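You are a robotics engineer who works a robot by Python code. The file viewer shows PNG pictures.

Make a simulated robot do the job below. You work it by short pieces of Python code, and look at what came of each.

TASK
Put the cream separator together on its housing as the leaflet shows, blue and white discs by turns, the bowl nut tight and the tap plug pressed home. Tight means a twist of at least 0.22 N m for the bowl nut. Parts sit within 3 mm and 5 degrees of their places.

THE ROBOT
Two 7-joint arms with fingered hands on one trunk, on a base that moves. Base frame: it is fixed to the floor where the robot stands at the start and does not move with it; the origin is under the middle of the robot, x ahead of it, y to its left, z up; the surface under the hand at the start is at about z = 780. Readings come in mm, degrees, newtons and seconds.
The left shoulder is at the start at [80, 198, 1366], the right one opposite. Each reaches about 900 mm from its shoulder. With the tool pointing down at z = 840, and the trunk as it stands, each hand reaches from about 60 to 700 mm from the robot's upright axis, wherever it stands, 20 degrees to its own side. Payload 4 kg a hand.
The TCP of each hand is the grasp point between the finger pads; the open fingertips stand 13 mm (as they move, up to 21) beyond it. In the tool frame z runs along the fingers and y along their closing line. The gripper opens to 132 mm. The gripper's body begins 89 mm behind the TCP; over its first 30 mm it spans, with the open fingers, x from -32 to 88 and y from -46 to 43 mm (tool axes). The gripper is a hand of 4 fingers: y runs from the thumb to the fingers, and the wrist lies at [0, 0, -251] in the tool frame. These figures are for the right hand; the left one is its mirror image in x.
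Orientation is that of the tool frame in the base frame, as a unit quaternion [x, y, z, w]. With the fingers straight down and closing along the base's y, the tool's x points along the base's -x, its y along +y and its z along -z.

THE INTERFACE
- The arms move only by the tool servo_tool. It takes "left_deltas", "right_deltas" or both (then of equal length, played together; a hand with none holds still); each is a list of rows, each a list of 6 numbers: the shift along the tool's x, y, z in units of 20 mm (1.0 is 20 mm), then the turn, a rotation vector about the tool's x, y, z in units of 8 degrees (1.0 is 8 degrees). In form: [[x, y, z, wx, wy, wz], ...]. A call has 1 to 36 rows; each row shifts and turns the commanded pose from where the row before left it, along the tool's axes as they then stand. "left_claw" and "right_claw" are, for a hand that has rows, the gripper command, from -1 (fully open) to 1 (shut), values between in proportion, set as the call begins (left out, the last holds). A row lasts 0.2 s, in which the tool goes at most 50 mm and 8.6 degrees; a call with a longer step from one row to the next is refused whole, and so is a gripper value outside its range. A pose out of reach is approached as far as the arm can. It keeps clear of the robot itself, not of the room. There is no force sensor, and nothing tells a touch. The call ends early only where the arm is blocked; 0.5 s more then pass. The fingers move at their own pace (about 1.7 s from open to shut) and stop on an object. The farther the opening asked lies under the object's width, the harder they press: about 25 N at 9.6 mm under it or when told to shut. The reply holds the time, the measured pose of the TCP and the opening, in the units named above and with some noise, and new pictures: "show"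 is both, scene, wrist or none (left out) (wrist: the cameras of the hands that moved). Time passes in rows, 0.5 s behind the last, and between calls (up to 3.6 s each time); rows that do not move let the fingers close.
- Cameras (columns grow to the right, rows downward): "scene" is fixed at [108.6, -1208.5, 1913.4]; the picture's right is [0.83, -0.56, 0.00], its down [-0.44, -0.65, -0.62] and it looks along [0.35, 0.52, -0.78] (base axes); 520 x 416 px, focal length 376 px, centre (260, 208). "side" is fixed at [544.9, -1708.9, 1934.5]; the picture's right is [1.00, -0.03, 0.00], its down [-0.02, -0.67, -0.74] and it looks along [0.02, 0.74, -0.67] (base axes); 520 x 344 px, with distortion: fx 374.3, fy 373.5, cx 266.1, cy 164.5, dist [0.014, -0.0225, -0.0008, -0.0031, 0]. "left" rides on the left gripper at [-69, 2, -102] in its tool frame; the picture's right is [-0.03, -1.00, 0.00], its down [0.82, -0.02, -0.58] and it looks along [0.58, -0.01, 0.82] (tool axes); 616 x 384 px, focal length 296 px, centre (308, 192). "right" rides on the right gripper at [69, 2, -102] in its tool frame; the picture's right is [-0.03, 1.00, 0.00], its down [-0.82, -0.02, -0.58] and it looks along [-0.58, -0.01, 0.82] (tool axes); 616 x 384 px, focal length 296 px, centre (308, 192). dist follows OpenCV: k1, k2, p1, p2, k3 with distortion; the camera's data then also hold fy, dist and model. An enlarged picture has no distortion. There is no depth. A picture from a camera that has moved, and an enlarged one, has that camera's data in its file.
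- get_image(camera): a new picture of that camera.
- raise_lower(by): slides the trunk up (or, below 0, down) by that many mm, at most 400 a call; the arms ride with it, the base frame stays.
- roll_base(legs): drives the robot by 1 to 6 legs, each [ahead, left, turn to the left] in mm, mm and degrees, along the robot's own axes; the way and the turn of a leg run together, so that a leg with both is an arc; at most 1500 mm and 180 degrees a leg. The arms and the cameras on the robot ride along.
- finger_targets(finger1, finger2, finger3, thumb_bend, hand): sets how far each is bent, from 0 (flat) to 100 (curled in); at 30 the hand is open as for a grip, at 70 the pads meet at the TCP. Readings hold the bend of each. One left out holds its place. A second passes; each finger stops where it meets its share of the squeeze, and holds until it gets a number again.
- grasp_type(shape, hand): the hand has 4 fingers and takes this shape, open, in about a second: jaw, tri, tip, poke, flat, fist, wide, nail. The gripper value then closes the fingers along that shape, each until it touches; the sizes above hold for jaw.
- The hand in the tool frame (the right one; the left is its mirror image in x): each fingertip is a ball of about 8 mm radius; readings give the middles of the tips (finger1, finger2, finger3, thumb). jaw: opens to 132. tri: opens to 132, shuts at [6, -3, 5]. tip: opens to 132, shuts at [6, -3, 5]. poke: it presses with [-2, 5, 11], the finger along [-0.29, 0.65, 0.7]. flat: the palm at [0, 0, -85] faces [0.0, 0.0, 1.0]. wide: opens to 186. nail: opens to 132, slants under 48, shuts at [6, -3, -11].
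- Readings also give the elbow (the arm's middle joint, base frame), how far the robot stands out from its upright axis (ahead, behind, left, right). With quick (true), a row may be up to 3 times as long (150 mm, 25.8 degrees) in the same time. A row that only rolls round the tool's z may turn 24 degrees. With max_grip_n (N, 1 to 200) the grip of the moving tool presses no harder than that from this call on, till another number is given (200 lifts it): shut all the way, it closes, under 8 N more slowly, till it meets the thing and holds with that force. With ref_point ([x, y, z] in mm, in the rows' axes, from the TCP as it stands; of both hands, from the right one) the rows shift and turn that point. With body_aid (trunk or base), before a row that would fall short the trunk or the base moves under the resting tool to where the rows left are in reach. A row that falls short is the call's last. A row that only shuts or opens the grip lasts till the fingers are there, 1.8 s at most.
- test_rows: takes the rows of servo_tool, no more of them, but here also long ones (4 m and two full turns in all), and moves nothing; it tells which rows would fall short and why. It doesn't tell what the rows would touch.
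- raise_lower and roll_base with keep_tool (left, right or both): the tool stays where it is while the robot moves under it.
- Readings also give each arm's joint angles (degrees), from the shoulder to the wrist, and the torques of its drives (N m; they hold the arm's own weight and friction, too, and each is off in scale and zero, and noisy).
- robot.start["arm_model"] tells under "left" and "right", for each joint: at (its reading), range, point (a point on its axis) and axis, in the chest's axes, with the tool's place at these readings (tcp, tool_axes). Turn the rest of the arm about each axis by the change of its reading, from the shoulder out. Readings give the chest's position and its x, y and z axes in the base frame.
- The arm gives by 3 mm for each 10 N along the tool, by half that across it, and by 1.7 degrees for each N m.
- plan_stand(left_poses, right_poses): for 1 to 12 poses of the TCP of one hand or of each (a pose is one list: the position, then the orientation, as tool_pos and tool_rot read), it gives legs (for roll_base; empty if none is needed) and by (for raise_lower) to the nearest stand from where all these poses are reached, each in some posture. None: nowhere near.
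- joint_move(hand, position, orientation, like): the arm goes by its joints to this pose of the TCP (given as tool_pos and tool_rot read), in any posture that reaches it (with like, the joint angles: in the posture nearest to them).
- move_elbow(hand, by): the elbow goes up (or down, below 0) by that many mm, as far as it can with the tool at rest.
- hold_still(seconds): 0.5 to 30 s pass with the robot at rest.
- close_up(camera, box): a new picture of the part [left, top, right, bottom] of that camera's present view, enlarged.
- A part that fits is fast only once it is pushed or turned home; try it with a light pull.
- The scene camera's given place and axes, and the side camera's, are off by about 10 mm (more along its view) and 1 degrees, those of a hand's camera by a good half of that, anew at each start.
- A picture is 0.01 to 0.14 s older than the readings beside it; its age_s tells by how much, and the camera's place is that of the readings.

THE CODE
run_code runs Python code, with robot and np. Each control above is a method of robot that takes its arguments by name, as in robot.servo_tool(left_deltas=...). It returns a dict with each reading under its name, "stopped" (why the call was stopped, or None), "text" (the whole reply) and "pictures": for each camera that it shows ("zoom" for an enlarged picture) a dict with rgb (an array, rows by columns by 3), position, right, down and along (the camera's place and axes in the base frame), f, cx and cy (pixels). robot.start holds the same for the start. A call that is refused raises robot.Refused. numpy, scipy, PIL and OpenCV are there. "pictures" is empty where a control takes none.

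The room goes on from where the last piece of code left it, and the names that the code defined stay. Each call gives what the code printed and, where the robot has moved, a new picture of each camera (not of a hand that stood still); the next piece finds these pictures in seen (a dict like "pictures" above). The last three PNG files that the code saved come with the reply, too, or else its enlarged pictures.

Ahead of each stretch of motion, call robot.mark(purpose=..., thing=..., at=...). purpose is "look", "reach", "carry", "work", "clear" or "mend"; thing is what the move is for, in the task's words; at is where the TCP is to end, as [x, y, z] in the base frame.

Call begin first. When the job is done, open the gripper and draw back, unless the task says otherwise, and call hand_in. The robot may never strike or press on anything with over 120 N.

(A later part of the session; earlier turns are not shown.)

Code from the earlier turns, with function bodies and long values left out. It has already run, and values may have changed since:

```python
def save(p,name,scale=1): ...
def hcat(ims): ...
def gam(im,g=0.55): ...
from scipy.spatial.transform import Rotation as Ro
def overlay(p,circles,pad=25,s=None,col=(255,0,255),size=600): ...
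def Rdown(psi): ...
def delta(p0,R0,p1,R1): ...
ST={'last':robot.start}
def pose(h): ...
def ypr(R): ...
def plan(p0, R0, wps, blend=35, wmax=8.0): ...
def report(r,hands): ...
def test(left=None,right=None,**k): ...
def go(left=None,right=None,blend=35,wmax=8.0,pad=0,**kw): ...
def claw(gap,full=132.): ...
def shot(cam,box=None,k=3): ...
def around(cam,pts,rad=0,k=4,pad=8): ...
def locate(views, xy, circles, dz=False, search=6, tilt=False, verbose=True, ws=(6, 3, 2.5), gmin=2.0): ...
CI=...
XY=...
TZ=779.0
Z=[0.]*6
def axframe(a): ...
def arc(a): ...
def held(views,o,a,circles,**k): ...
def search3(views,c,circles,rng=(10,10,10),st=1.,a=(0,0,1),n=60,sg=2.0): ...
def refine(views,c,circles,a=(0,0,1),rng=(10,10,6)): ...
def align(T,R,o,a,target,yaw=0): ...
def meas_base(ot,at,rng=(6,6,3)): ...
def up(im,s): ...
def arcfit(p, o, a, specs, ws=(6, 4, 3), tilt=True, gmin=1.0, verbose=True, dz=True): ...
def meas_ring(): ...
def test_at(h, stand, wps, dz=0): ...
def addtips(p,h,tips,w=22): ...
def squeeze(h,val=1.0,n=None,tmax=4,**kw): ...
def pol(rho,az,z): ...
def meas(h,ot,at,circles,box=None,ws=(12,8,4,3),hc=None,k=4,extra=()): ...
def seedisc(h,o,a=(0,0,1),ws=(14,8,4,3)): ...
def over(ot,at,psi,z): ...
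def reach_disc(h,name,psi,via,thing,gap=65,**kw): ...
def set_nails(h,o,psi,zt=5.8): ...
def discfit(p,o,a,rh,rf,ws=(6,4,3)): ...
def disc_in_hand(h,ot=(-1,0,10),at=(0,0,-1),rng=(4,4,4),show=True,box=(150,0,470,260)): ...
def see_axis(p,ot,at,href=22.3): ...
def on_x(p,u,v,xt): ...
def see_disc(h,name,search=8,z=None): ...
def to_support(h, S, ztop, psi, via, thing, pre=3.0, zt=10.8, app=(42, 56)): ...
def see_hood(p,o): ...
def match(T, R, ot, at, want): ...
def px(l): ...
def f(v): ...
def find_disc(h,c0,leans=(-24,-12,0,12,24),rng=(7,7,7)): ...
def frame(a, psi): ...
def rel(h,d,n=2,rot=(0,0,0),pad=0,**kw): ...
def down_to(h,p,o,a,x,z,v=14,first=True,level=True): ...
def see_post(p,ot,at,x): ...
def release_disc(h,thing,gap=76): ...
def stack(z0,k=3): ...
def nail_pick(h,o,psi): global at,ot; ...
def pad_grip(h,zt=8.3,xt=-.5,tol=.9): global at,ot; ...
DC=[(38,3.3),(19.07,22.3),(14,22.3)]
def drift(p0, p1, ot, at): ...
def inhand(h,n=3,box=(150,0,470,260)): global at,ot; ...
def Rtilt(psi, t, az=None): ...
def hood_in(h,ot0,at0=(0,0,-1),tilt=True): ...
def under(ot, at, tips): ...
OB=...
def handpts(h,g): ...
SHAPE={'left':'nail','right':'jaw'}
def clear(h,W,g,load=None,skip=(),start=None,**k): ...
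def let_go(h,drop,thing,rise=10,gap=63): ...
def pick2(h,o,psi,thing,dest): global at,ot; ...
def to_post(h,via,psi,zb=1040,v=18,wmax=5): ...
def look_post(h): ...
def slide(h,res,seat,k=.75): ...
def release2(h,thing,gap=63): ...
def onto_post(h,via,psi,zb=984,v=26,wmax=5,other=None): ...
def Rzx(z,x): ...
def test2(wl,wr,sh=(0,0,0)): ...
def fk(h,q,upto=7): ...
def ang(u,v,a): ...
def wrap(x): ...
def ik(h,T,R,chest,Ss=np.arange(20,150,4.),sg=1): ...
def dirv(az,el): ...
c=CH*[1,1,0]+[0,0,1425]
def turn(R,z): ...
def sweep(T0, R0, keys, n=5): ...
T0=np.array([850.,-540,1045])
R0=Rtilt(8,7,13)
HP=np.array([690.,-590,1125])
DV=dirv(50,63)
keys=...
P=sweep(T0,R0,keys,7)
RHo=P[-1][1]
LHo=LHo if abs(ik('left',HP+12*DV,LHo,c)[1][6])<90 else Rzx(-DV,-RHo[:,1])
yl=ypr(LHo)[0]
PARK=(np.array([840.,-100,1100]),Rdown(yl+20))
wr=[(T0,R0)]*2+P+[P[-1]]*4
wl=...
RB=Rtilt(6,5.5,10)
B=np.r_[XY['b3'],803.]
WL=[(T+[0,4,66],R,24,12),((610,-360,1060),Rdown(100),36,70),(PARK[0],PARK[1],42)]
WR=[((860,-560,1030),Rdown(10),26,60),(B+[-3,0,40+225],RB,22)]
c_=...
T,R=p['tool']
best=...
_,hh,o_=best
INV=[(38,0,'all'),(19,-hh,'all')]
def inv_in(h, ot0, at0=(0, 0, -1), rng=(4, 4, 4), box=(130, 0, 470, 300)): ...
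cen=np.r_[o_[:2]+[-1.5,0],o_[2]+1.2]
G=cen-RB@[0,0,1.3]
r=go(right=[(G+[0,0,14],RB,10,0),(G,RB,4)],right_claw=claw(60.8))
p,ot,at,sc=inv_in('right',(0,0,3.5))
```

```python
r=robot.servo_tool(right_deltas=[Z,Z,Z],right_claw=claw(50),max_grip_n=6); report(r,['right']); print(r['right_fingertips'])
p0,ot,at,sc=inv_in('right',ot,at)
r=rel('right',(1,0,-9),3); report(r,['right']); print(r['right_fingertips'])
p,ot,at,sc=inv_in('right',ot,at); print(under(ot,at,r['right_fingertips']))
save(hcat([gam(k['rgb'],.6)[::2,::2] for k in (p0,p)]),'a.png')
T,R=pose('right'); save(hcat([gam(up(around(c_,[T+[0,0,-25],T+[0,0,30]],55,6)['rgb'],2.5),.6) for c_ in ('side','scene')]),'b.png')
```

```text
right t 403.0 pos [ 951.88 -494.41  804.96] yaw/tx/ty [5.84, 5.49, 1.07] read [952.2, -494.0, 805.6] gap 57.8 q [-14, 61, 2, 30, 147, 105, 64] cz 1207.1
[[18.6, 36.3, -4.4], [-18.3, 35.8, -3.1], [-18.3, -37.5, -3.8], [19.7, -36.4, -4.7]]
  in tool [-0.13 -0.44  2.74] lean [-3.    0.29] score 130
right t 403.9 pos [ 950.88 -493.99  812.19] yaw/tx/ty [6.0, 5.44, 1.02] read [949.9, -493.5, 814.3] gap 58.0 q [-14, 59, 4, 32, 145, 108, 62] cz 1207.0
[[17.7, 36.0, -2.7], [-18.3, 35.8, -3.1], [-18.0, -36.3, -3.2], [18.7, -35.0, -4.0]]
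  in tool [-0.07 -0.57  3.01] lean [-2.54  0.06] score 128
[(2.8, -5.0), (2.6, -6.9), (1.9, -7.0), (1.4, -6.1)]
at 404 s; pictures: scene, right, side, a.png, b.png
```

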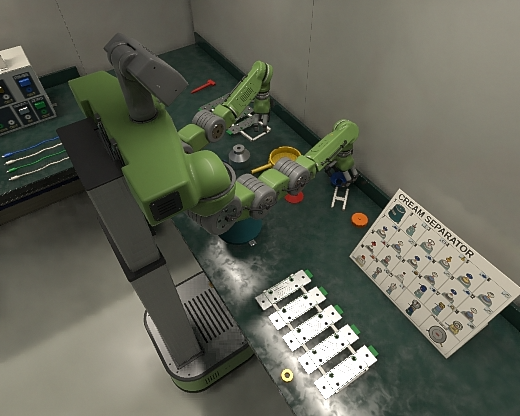

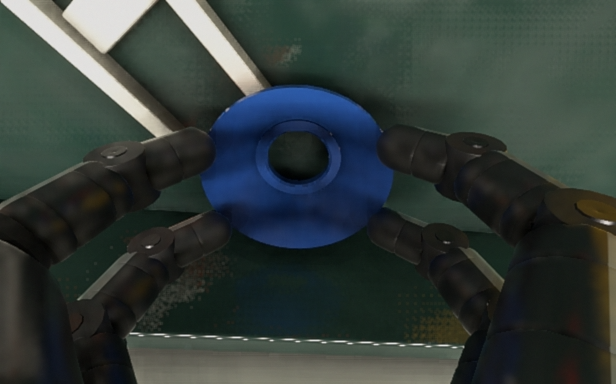

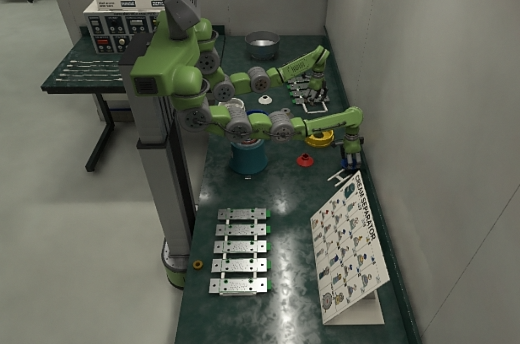

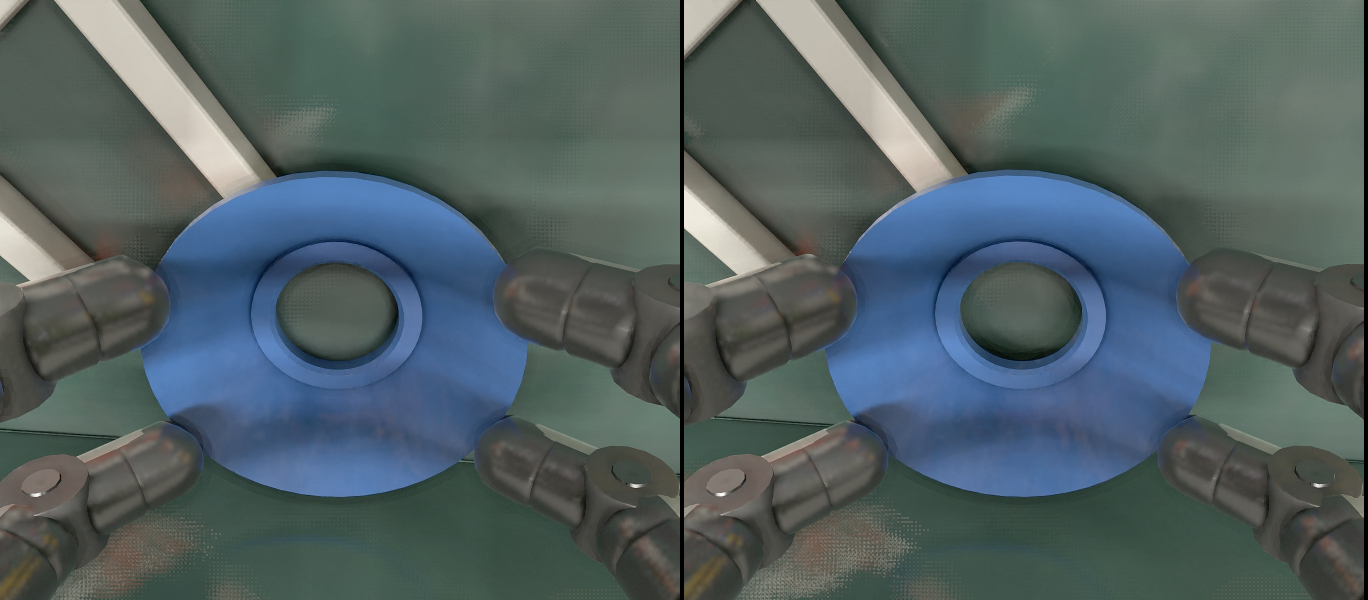

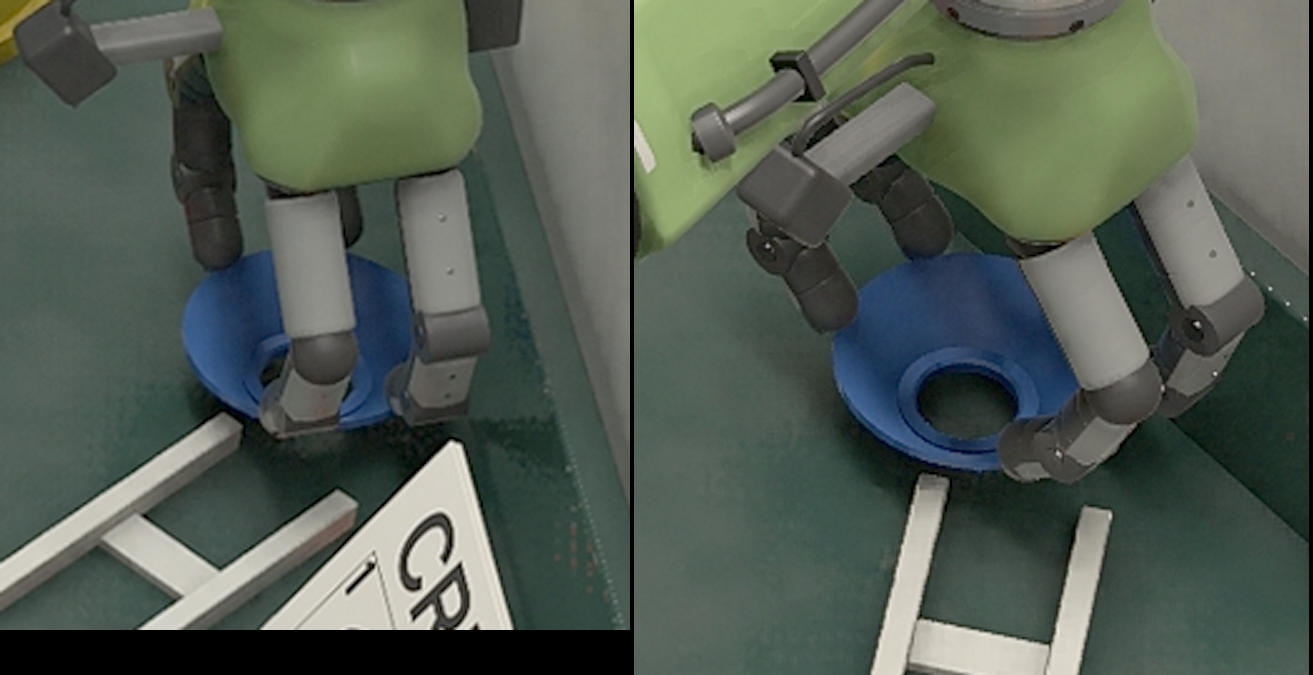

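```python
robot.mark(purpose='mend',thing='upside-down blue disc',at=[float(v) for v in HP])
T,R=pose('right')
r=go(right=[(T+[-6,0,16],R,9,10),((850,-540,830),Rtilt(8,7,13),22)]); p,ot,at,sc=inv_in('right',ot,at,rng=(2,2,3))
if sc>90 and ot[2]<4.5:
    r=robot.raise_lower(by=216); report(r,['right','left']); p,ot,at,sc=inv_in('right',ot,at,rng=(2,2,3)); print(r['right_fingertips'])
save(gam(p['rgb'],.6)[::2,::2],'a.png')
```

```text
right t 405.8 pos [ 849.8  -541.24  830.69] yaw/tx/ty [7.57, 6.84, 1.86] read [850.1, -540.7, 832.6] gap 58.0 q [-11, 19, 36, 61, 127, 140, 39] cz 1207.2
  in tool [-0.13 -0.76  3.39] lean [-1.88 -0.1 ] score 126
right t 408.8 pos [ 849.   -541.3  1045.22] yaw/tx/ty [7.59, 6.72, 1.87] read [849.9, -541.5, 1048.3] gap 58.0 q [-11, 17, 41, 57, 128, 139, 40] cz 1418.0
left t 408.8 pos [ 841.37 -102.79 1094.58] yaw/tx/ty [137.63, -0.03, -0.27] read [841.2, -103.5, 1095.4] gap 56.5 q [16, 21, 61, 28, 124, 143, -24] cz 1418.0
  in tool [-0.14 -0.74  3.42] lean [-1.86 -0.05] score 130
[[17.7, 36.0, -2.7], [-18.3, 35.8, -3.1], [-18.0, -36.3, -3.2], [18.7, -35.0, -4.0]]
at 409 s; pictures: scene, right, left, side, a.png
```

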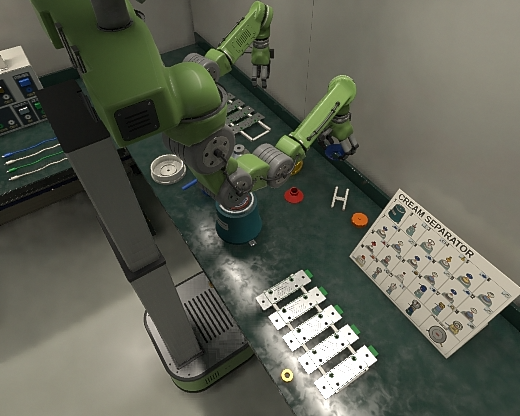

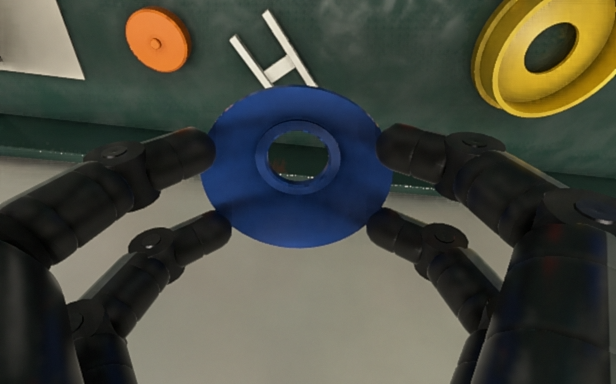

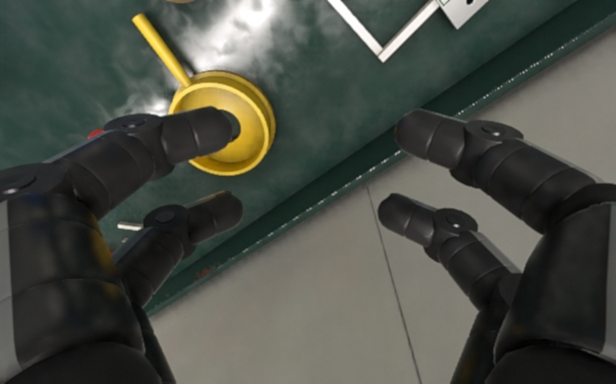

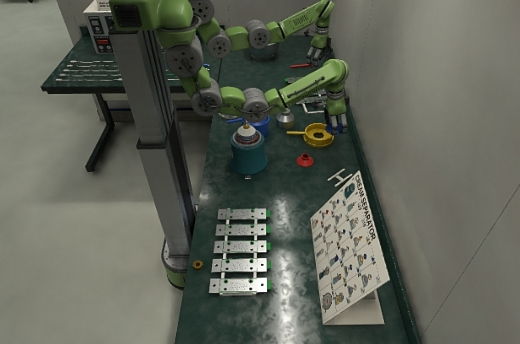

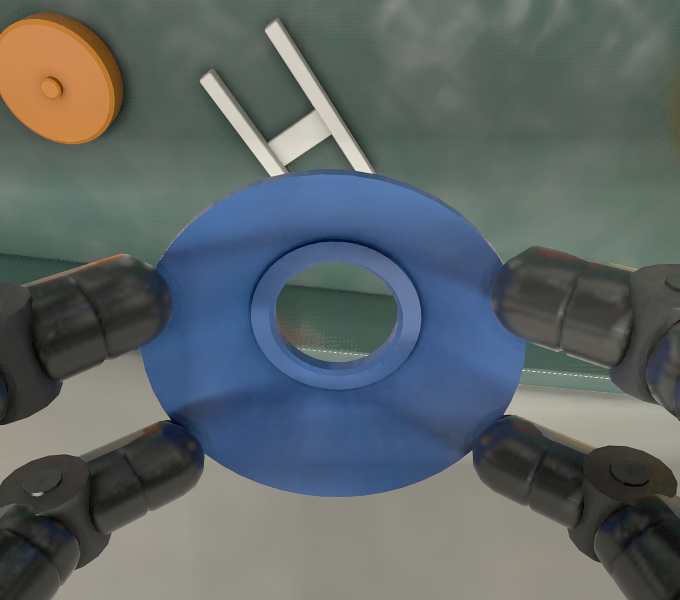

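```python
T,R=pose('right'); P=sweep(T,R,keys,5.2); RHo=P[-1][1]; LHo=Rzx(-DV,RHo[:,1])
rr=[]; q0,Q0=T,R
for q1,Q1 in P: rr.append([float(v) for v in delta(q0,Q0,q1,Q1)]); q0,Q0=q1,Q1
print(len(rr),max(np.linalg.norm(d[3:])*8 for d in rr),max(np.linalg.norm(d[:3])*20 for d in rr))
ll=plan(*pose('left'),[((790,-390,1175),Rdown(118),22)]); ll=[Z]*(len(rr)-len(ll))+ll
t=robot.test_rows(left_deltas=ll,right_deltas=rr)['text']; print(t[:200])
if 'would fall short' not in t and max(np.linalg.norm(d[3:])*8 for d in rr)<8.6:
    r=robot.servo_tool(left_deltas=ll,right_deltas=rr); report(r,['right','left'])
    p,ot,at,sc=inv_in('right',ot,at,rng=(2,2,3)); save(gam(p['rgb'],.6)[::2,::2],'a.png')
```

```text
32 10.358206262808842 28.61881745653918
every row is in reach
left fingertips at the last pose, as now bent (base frame): [[749.0, -392.0, 1180.0], [766.0, -424.0, 1180.0], [830.0, -389.0, 1179.0], [814.0, -356.0, 1179.0]]
right fingertips
at 409 s; pictures: scene, side
```

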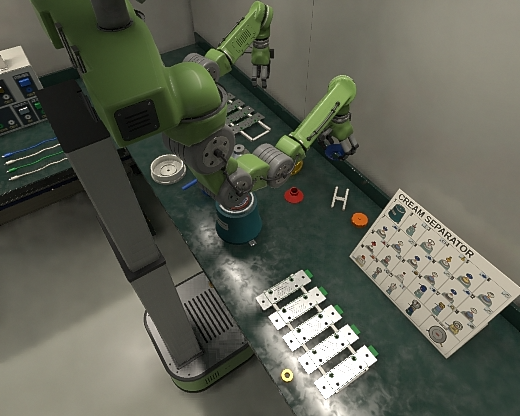

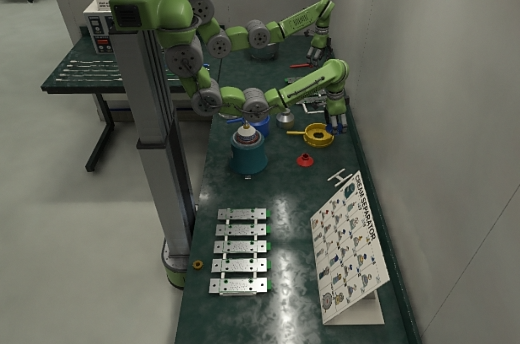

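```python
def even(T,R,P,N):
    Ps=[(T,R)]+P; s=np.r_[0,np.cumsum([max(np.degrees(Ro.from_matrix(a[1].T@b[1]).magnitude()),np.linalg.norm(a[0]-b[0])/4.5) for a,b in zip(Ps[:-1],Ps[1:])])]
    ii=[0]+[int(np.argmin(abs(s-t))) for t in np.linspace(0,s[-1],N+1)[1:]]
    return [[float(v) for v in delta(*Ps[a],*Ps[b])] for a,b in zip(ii[:-1],ii[1:])]
T,R=pose('right'); P=sweep(T,R,keys,.3); RHo=P[-1][1]; LHo=Rzx(-DV,RHo[:,1]); rr=even(T,R,P,36)
mx=max(np.linalg.norm(d[3:])*8 for d in rr); print(mx,max(np.linalg.norm(d[:3])*20 for d in rr))
ll=plan(*pose('left'),[((790,-390,1175),Rdown(118),22)]); ll=[Z]*(len(rr)-len(ll))+ll
t=robot.test_rows(left_deltas=ll,right_deltas=rr)['text']; print(t[:22])
if 'would fall short' not in t and mx<8.6:
    r=robot.servo_tool(left_deltas=ll,right_deltas=rr); report(r,['right','left'])
    p,ot,at,sc=inv_in('right',ot,at,rng=(2,2,3)); save(gam(p['rgb'],.6)[::2,::2],'a.png')
```

```text
6.702720807292257 28.51630138572638
every row is in reach

right t 417.3 pos [ 690.91 -588.28 1124.01] yaw/tx/ty [23.74, 16.85, 20.44] read [690.6, -588.7, 1124.5] gap 50.2 q [7, 9, -14, 66, -70, 129, 68] cz 1418.5
left t 417.3 pos [ 789.81 -389.73 1177.31] yaw/tx/ty [117.96, -0.23, 0.44] read [789.7, -390.6, 1175.5] gap 56.5 q [-17, 13, 89, 14, 111, 158, -23] cz 1418.5
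  in tool [ 2.59 -2.79  7.69] lean [ 4.5  -3.72] score 17
at 417 s; pictures: scene, right, left, side, a.png
```

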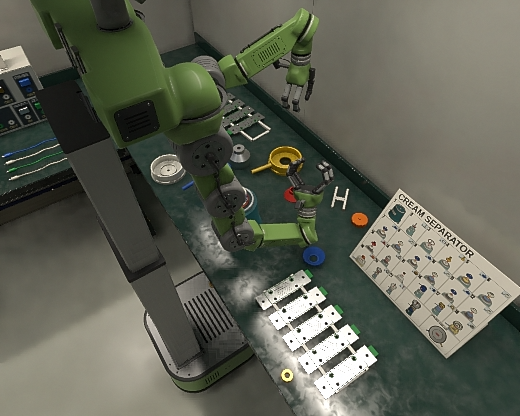

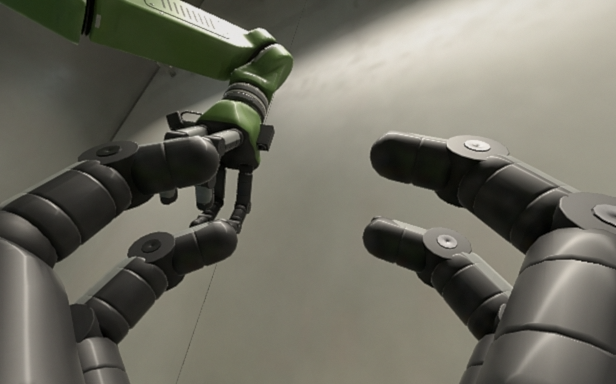

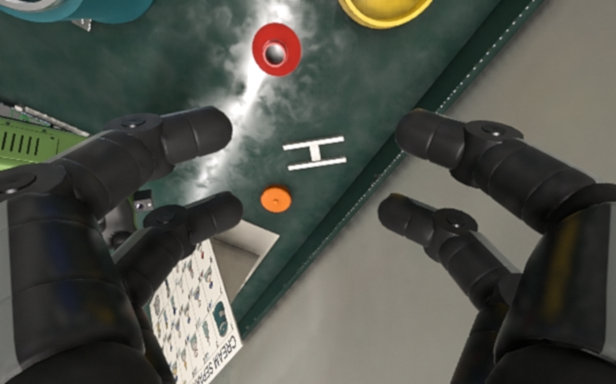

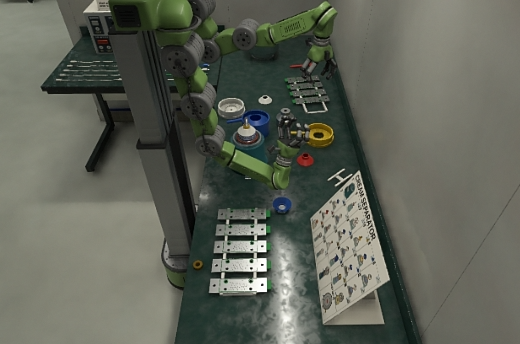

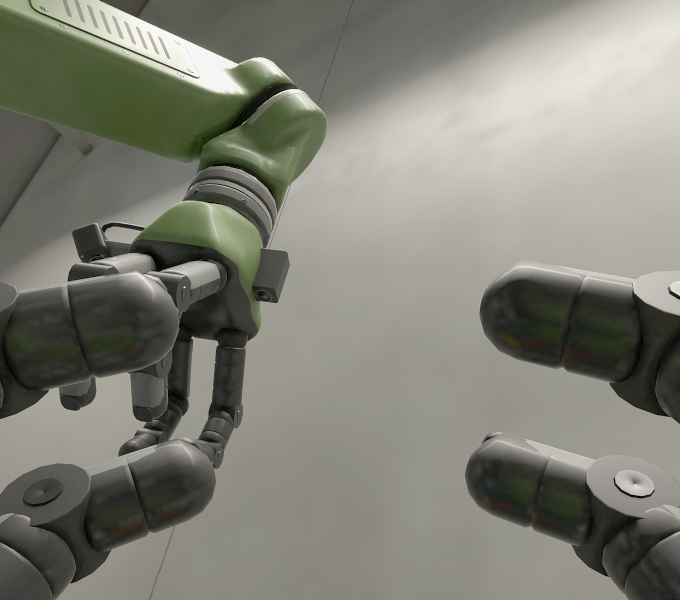

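```python
vs=[around(c,[[655,-715,790]],90,6) for c in ('side','scene')]
cu,eu=refine(vs,[655,-715,TZ],DC,rng=(30,30,0)); ci,ei=refine(vs,[655,-715,801.3],[(38,0),(19,-17.5),(14,-20)],rng=(30,30,0)); print(cu,eu,ci,ei)
save(hcat([gam(up(v['rgb'],1.5),.7) for v in vs]),'a.png')
v2=[around(c,[[954,-495,790],[758,-443,785],[879,-689,790],[740,-790,780]],50,4) for c in ('side','scene')]
x=locate(v2,XY['red'],CI['red']); x=locate(v2[1:],XY['float'],CI['float'])
save(hcat([gam(up(v['rgb'],1.3),.7) for v in v2]),'b.png'); print(r['text'][:300])
```

```text
[ 626.  -725.4  779. ] 1.987109223459534 [ 634.4 -717.6  801.3] 5.0284617383012264
  fit [759.7, -438.59, 0.0, 0.0, 0.0] n 225 med px 0.28
  fit [879.31, -689.3, -0.0, 0.0, 0.0] n 75 med px 0.01
t: 417.3
left_tool_pos: [789.7, -390.6, 1175.5]
left_tool_rot: [0.857, -0.515, -0.004, -0.002]
left_finger_gap: 56.5
left_shape: nail
left_bend: [55.0, 54.0, 55.0, 40.0]
left_fingertips: [[-17.9, 37.4, -4.1], [17.9, 37.8, -4.8], [17.6, -36.4, -3.4], [-18.4, -36.8, -4.1]]
left_joint angles: [-17.1, 1
at 417 s; pictures: a.png, b.png
```

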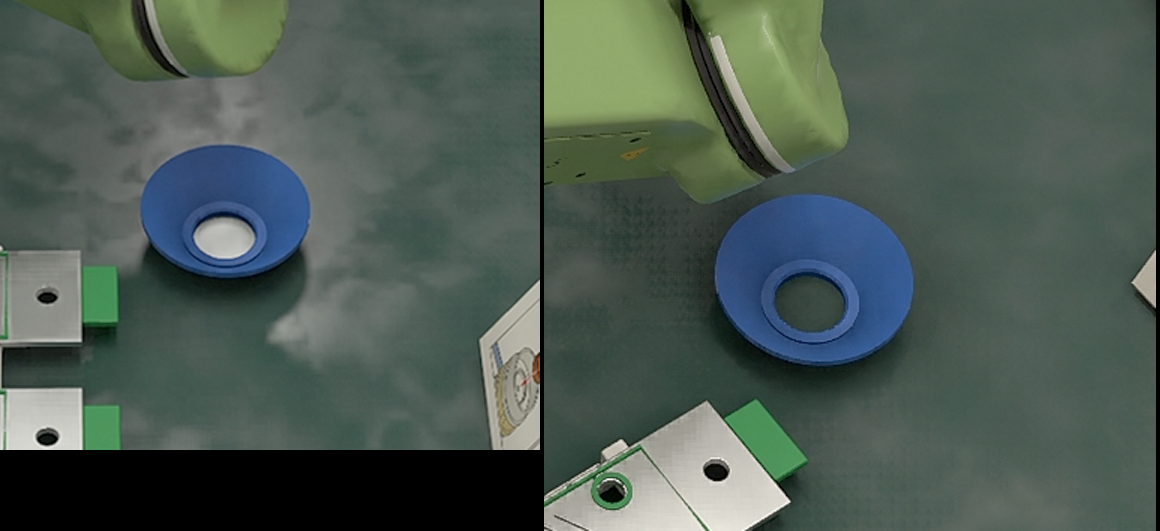

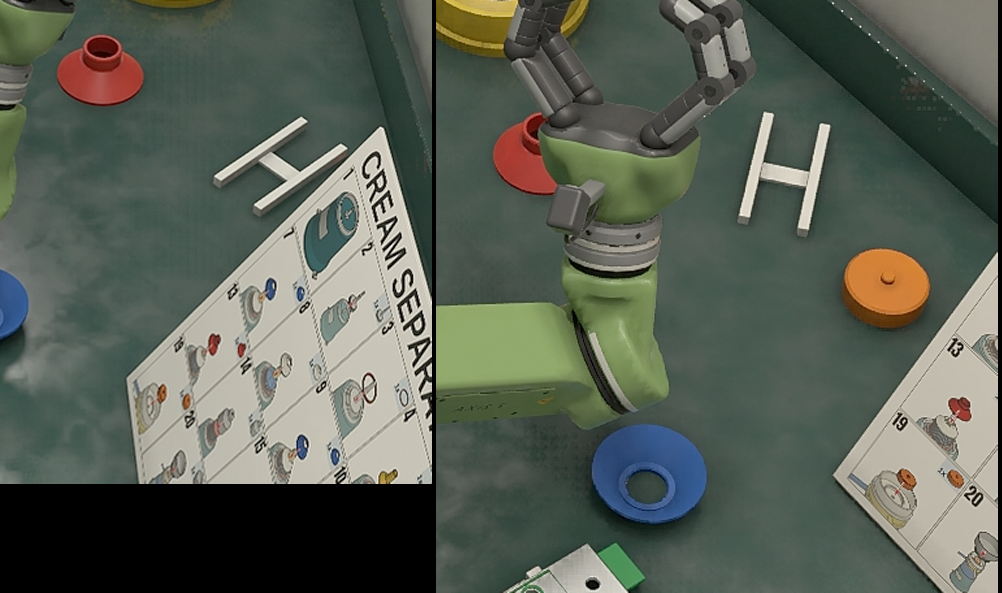

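```python
XY['b3']=ci[:2]; XY['red']=np.array([759.7,-438.6]); OB['red']=(*XY['red'],30,815)
def jpath(h,q0,q1,T0,R0,T1,R1,chest,n=240,mid=None):
    # poses along a straight way in joint angles, pinned to the given poses at both ends
    F=[fk(h,q0+(q1-q0)*t+(0 if mid is None else np.array(mid)*np.sin(np.pi*t))) for t in np.linspace(0,1,n+1)]
    e0,e1=T0-F[0][0]-chest,T1-F[-1][0]-chest; w0,w1=Ro.from_matrix(R0@F[0][1].T).as_rotvec(),Ro.from_matrix(R1@F[-1][1].T).as_rotvec()
    return [(f[0]+chest+e0*(1-t)+e1*t,Ro.from_rotvec(w0*(1-t)+w1*t).as_matrix()@Ro.from_matrix(f[1]).as_matrix()) for f,t in zip(F[1:],np.linspace(0,1,n+1)[1:])]
CH=np.array(r['chest position']); T,R=pose('right'); q0=np.array(r['right_joint angles']); print(CH,q0)
psi=-30; G=np.r_[XY['b3'],804.]; T1=G+[0,0,42]; q1=ik('right',T1,Rdown(psi),CH)[1]; print(q1.round())
P=jpath('right',q0,q1,T,R,T1,Rdown(psi),CH)
for t_,R_ in P[::24]: print(t_.round(),(t_-251*R_[:,2]).round(),R_[:,2].round(2))
rr=even(T,R,P,33); print(max(np.linalg.norm(d[3:])*8 for d in rr),max(np.linalg.norm(d[:3])*20 for d in rr))
print(robot.test_rows(right_deltas=rr)['text'][:200]); save(np.zeros((8,8,3),np.uint8),'z.png')
```

```text
[ 246.5 -441.3 1418.5] [  6.7   9.3 -14.5  66.  -69.7 129.3  68.5]
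[ 14. -18.  28.  86. 140. 118.  66.]
[ 691. -592. 1126.] [ 618. -676.  901.] [0.29 0.34 0.9 ]
[ 684. -680. 1161.] [ 626. -681.  917.] [0.23 0.   0.97]
[ 661. -768. 1168.] [ 632. -686.  933.] [ 0.11 -0.33  0.94]
[ 628. -845. 1149.] [ 637. -691.  951.] [-0.04 -0.61  0.79]
[ 593. -902. 1104.] [ 640. -695.  969.] [-0.19 -0.82  0.54]
[ 565. -933. 1043.] [ 643. -700.  989.] [-0.31 -0.93  0.22]
[ 551. -935.  974.] [ 643. -704. 1009.] [-0.37 -0.92 -0.14]
[ 553. -909.  910.] [ 643. -708. 1030.] [-0.36 -0.8  -0.48]
[ 570. -859.  862.] [ 641. -712. 1052.] [-0.28 -0.59 -0.76]
[ 600. -791.  839.] [ 638. -715. 1075.] [-0.15 -0.3  -0.94]
7.019339346613493 31.27580480477456
every row is in reach
right fingertips at the last pose, as now bent (base frame): [[636.0, -681.0, 858.0], [667.0, -699.0, 858.0], [634.0, -757.0, 858.0], [603.0, -739.0, 859.0]]
at 417 s; pictures: scene, side, z.png
```

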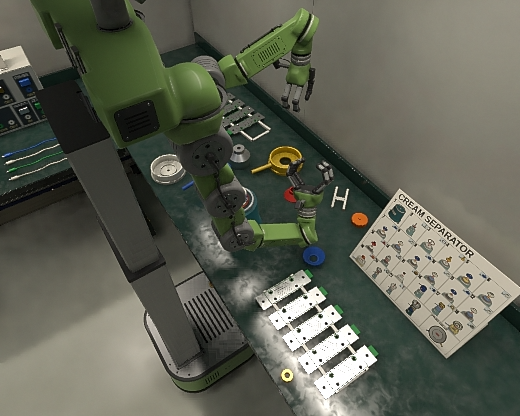

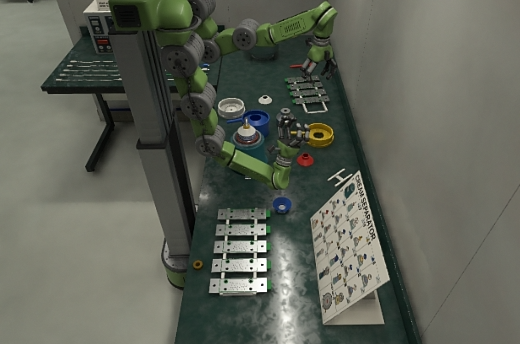

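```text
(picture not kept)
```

```python
def bump(P,hz,t0,t1):
    n=len(P); return [(t_+[0,0,hz*np.sin(np.pi*np.clip(((i+1)/n-t0)/(t1-t0),0,1))],R_) for i,(t_,R_) in enumerate(P)]
P=bump(P,45,.6,1.); rr=even(T,R,P,30); mx=max(np.linalg.norm(d[3:])*8 for d in rr); t=robot.test_rows(right_deltas=rr)['text']; print(mx,t[:22])
if 'would fall short' not in t and mx<8.6:
    robot.mark(purpose='mend',thing='upside-down blue disc',at=[float(v) for v in G])
    r=robot.grasp_type(shape='jaw',hand='right'); SHAPE['right']='jaw'
    r=robot.servo_tool(right_deltas=rr,right_claw=claw(73)); report(r,['right']); print(r['right_fingertips'])
    p=shot('right',[150,0,450,260],4); T,R=p['tool']
    c_,e=refine([p],[*XY['b3'],801.3],[(38,0),(19,-hh)],rng=(6,6,4)); o_,a_=arcfit(p,c_,[0,0,1],INV,ws=(6,4,3),tilt=False,gmin=.7); print(R.T@(o_-T))
    save(overlay(p,ST['geo'],40,size=400),'a.png')
```

```text
7.784075519380344 every row is in reach

right t 424.8 pos [ 633.44 -718.92  848.65] yaw/tx/ty [-30.19, -0.05, -0.17] read [634.6, -718.0, 850.3] gap 73.2 q [14, -4, 1, 104, 136, 125, 62] cz 1418.5
[[18.1, 44.0, 5.3], [-18.5, 44.0, 5.1], [-17.6, -44.4, 4.4], [18.4, -44.0, 5.8]]
  origin [ 633.73 -717.79  801.38] lean [0. 0.] n 175 med 0.19
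[ 0.35  1.27 47.27]
at 425 s; pictures: scene, right, side, a.png
```

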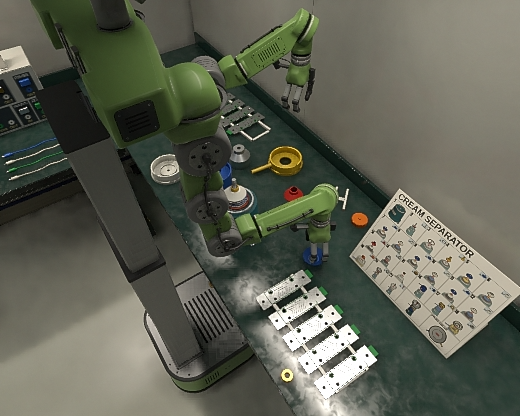

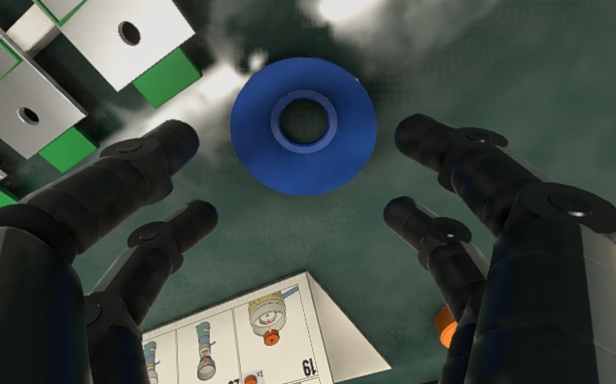

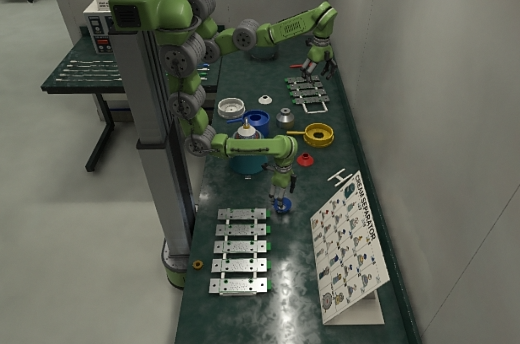

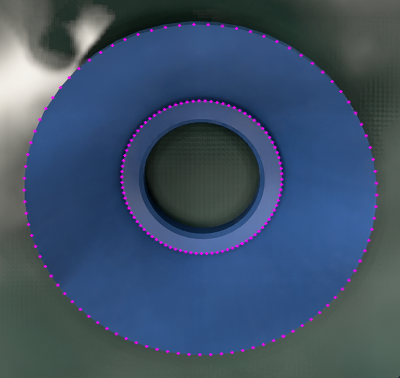

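```python
G=o_+[0,0,2.6]
r=go(right=[(G+[0,0,14],Rdown(psi),13,0),(G,Rdown(psi),5)])
p0,ot,at,sc=inv_in('right',(0,0,2.5))
if abs(ot[2]-2.4)>.9 or np.hypot(*ot[:2])>1.8:
    r=rel('right',ot-[0,0,2.4],1); p0,ot,at,sc=inv_in('right',(0,0,2.4))
r=robot.servo_tool(right_deltas=[Z],right_claw=claw(50),max_grip_n=12); print(r['t'],r['right_finger_gap'],r['right_fingertips'])
p1,ot,at,sc=inv_in('right',ot,at)
r=rel('right',(0,0,-12),3); report(r,['right']); print(r['right_fingertips'])
p,ot,at,sc=inv_in('right',ot,at); print(under(ot,at,r['right_fingertips']))
save(hcat([gam(k['rgb'],.6)[::2,::2] for k in (p0,p1,p)]),'a.png',.8)
```

```text
right t 426.5 pos [ 635.79 -718.82  802.44] yaw/tx/ty [-29.82, 0.13, 0.3] read [635.0, -718.4, 803.0] gap 73.2 q [14, -2, -3, 97, 144, 112, 68] cz 1418.5
  in tool [ 1.53 -0.09  2.03] lean [-0.02  0.38] score 155
427.4 60.0 [[17.9, 37.7, 5.2], [-17.6, 37.6, 5.3], [-17.7, -37.2, 4.9], [19.0, -38.5, 4.6]]
  in tool [ 0.19 -0.11  1.16] lean [-0.33  0.53] score 132
right t 428.4 pos [ 633.2  -717.34  815.67] yaw/tx/ty [-29.68, 0.19, 0.37] read [634.9, -717.1, 815.9] gap 59.9 q [14, -3, -2, 99, 142, 116, 67] cz 1418.5
[[17.9, 37.7, 5.2], [-17.6, 37.6, 5.3], [-17.7, -37.2, 4.9], [19.0, -38.5, 4.6]]
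  in tool [ 0.19 -0.15  1.17] lean [-0.37  0.56] score 134
[(3.8, 3.8), (3.8, 3.6), (3.1, 4.0), (4.7, 3.9)]
at 428 s; pictures: scene, right, side, a.png
```

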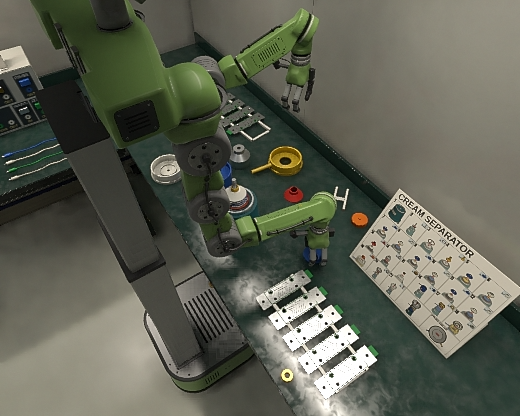

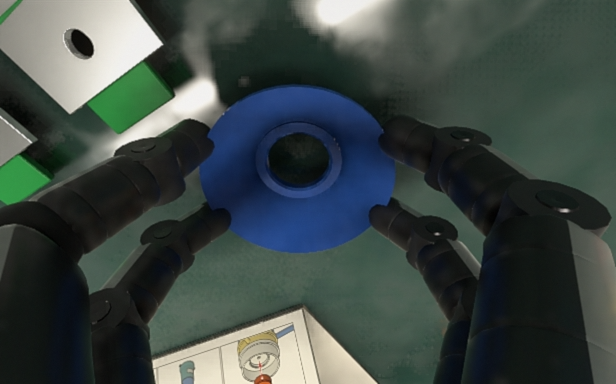

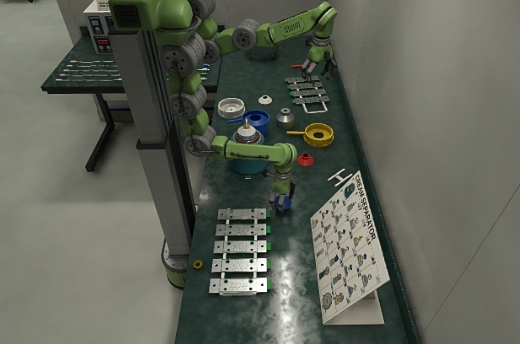

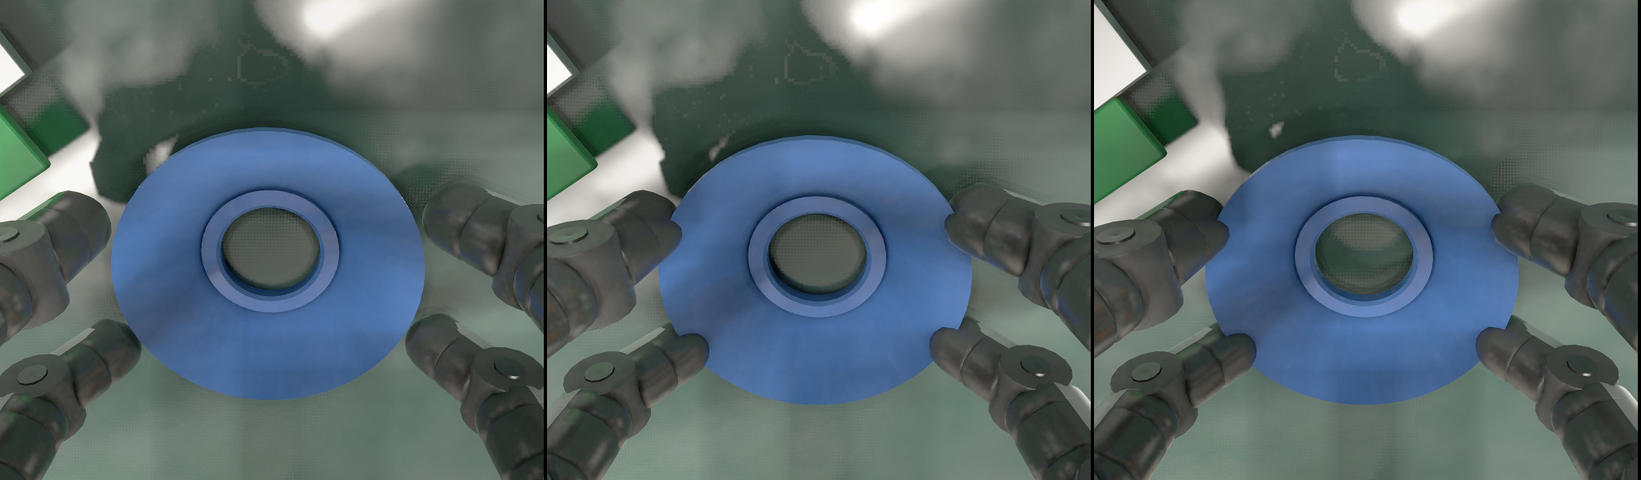

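```python
CH=np.array(r['chest position']); T,R=pose('right'); q0=np.array(r['right_joint angles']); q1=ik('right',HP,RHo,CH)[1]; print(q1.round())
P=jpath('right',q0,q1,T,R,HP,RHo,CH); P=bump(P,75,0,.45); P=[(t_+[0,0,0],R_) for t_,R_ in P]
P=[(T+[0,0,k],R) for k in np.linspace(1,18,12)]+[(t_+[0,0,18*max(0,1-i/60)],R_) for i,(t_,R_) in enumerate(P)]
print([t_.round().tolist() for t_,R_ in P[:100:12]])
rr=even(T,R,P,44); t=robot.test_rows(right_deltas=even(T,R,P,36))['text']; print(max(np.linalg.norm(d[3:])*8 for d in rr),t[:22])
if 'would fall short' not in t:
    robot.mark(purpose='mend',thing='upside-down blue disc',at=[float(v) for v in HP])
    r=robot.servo_tool(right_deltas=rr[:22]); report(r,['right']); p,ot,at,sc=inv_in('right',ot,at,rng=(2,2,3)); print(r['right_fingertips'])
    if sc>70 and abs(ot[2]-1.2)<1.2:
        r=robot.servo_tool(right_deltas=rr[22:]); report(r,['right']); p,ot,at,sc=inv_in('right',ot,at,rng=(2,2,3)); print(r['right_fingertips'])
    save(gam(p['rgb'],.6)[::2,::2],'a.png')
```

```text
[  8.  -7.  23.  39. -75. 137.  62.]
[[633.0, -717.0, 817.0], [632.0, -721.0, 835.0], [612.0, -760.0, 852.0], [594.0, -798.0, 874.0], [577.0, -833.0, 898.0], [563.0, -864.0, 921.0], [552.0, -891.0, 942.0], [546.0, -913.0, 962.0], [544.0, -928.0, 979.0]]
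5.302089372618805 every row is in reach

right t 433.2 pos [ 561.87 -931.91 1030.3 ] yaw/tx/ty [-18.43, -19.27, -67.11] read [562.2, -932.5, 1031.0] gap 59.9 q [10, 0, 0, 77, 36, 126, 63] cz 1418.5
  in tool [ 0.22 -0.19  1.38] lean [-0.53  0.67] score 130
[[17.9, 37.7, 5.2], [-17.6, 37.6, 5.3], [-17.7, -37.2, 4.9], [19.0, -38.5, 4.6]]
right t 438.2 pos [ 691.38 -587.55 1123.71] yaw/tx/ty [23.43, 17.13, 20.62] read [690.6, -588.9, 1124.9] gap 59.9 q [7, 5, -7, 62, -70, 129, 68] cz 1418.5
  in tool [ 0.11 -0.36  1.49] lean [-0.55  0.44] score 139
[[17.9, 37.7, 5.2], [-18.6, 37.3, 4.9], [-17.7, -37.2, 4.9], [19.0, -38.5, 4.6]]
at 438 s; pictures: scene, right, side, a.png
```

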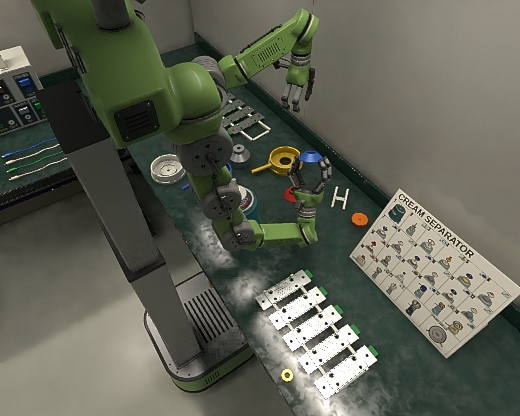

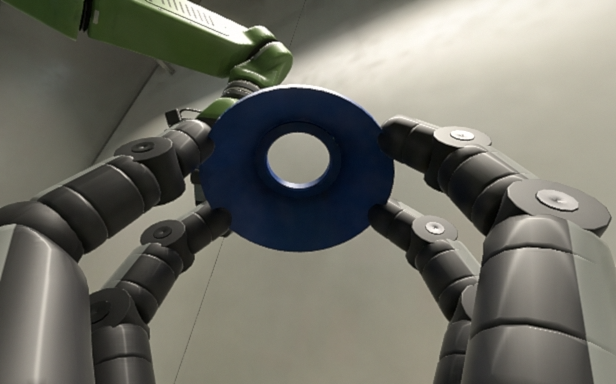

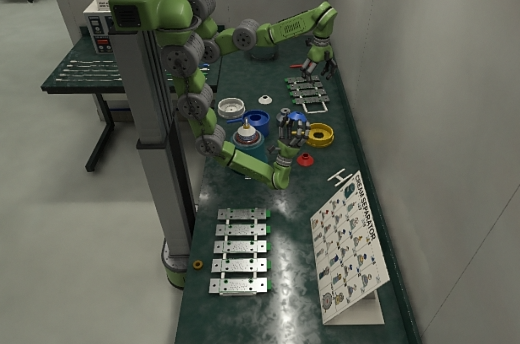

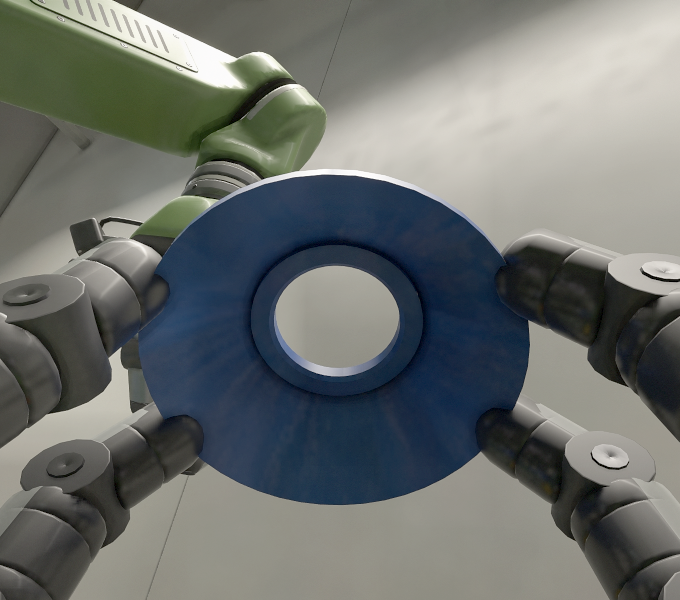

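```python
TRr,RRr=p['tool']; oD=TRr+RRr@ot; aD=-(RRr@at); print(oD,aD); otR,atR=ot.copy(),at.copy()
LHo=Rzx(-aD,RRr[:,1]); Tl=oD+aD*42
W=[(oD+aD*75+[25,45,0],LHo,26,40),(Tl,LHo,16)]
if test(left=W+[(oD+aD*4,LHo,8)],wmax=6):
    r=go(left=W,wmax=6); print(r['left_fingertips'])
    p,ot,at,sc=disc_in_hand('left',(0,0,42),rng=(7,7,6),box=(150,0,470,260)); p,sc=inhand('left')
    save(hcat([overlay(p,ST['geo'],60,size=500),gam(shot('right',None,1)['rgb'],.6)]),'a.png')
```

```text
[ 691.56 -586.75 1125.01] [0.28 0.36 0.89]
16 rows: every row is in reach
left t 440.9 pos [ 703.13 -576.04 1161.78] yaw/tx/ty [118.69, -16.47, -21.04] read [703.0, -575.7, 1161.9] gap 56.5 q [-28, 16, 74, 25, 142, 157, 0] cz 1420.0
[[-17.9, 37.4, -4.1], [17.9, 37.8, -4.8], [17.6, -36.4, -3.4], [-18.4, -36.8, -4.1]]
  disc in tool [-0.97 -0.64 39.33] lean [ 0.26 -0.16] score 227
  t 440.9 in tool [-0.98 -0.64 39.32] lean [ 0.26 -0.17] score 230 gap 56.5 tips z [-4.1, -4.8, -3.4, -4.1]
at 441 s; pictures: scene, left, side, a.png
```

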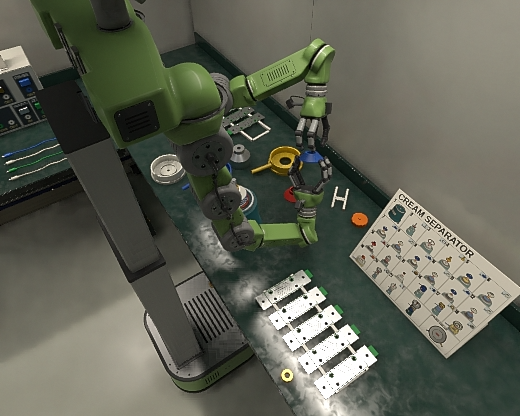

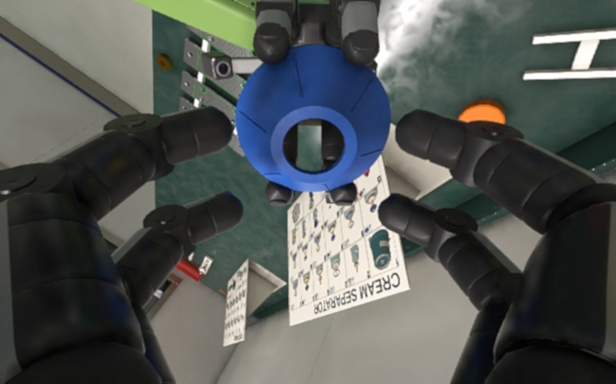

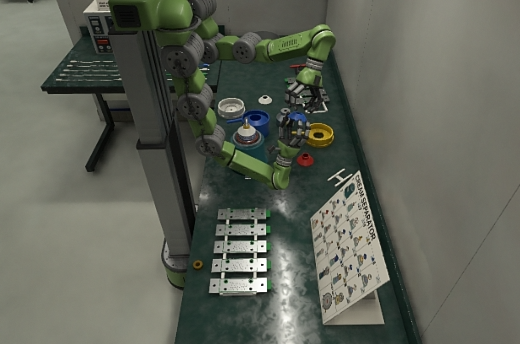

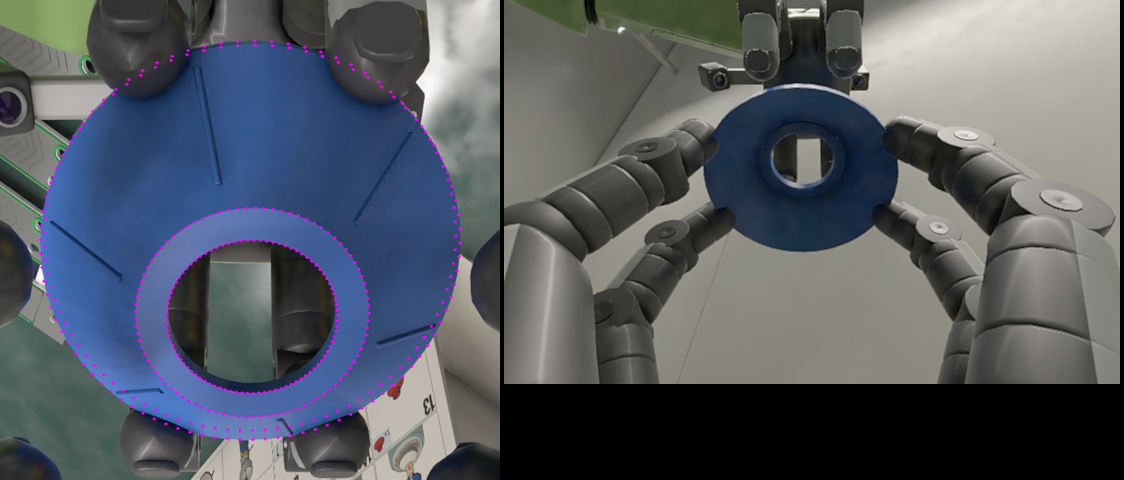

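```python
r=rel('left',ot-[0,0,11],3); ST['last']=r; ot=np.array([0,0,11.]); p,sc=inhand('left')
d=ot-[0,0,5.1]; r=rel('left',d,2); report(r,['left']); ot=np.array([0,0,5.5]); p,sc=inhand('left'); print(r['left_fingertips'])
otL,atL=ot.copy(),at.copy(); pr,o2,a2,s2=inv_in('right',otR,atR,rng=(2,2,3)); print(r['right_fingertips'] if 'right_fingertips' in r else '')
save(hcat([gam(p['rgb'],.6)[::2,::2],gam(pr['rgb'],.6)[::2,::2]]),'a.png')
```

```text
t 442.0 in tool [ 0.18 -0.19 10.6 ] lean [ 0.15 -0.18] score 230 gap 56.5 tips z [-4.1, -4.8, -3.4, -4.1]
left t 443.0 pos [ 694.26 -586.96 1131.11] yaw/tx/ty [118.72, -16.41, -21.07] read [692.8, -587.3, 1130.7] gap 56.5 q [-29, 13, 69, 32, 146, 152, 5] cz 1420.0
  t 443.0 in tool [-0.2  -0.    6.21] lean [ 0.19 -0.35] score 222 gap 56.5 tips z [-4.1, -4.8, -3.4, -4.1]
[[-17.9, 37.4, -4.1], [17.9, 37.8, -4.8], [17.6, -36.4, -3.4], [-18.4, -36.8, -4.1]]
  in tool [ 0.14 -0.37  1.49] lean [-0.2   0.56] score 130
[[17.9, 37.7, 5.2], [-18.6, 37.3, 4.9], [-17.7, -37.2, 4.9], [19.0, -38.5, 4.6]]
at 443 s; pictures: scene, left, side, a.png
```

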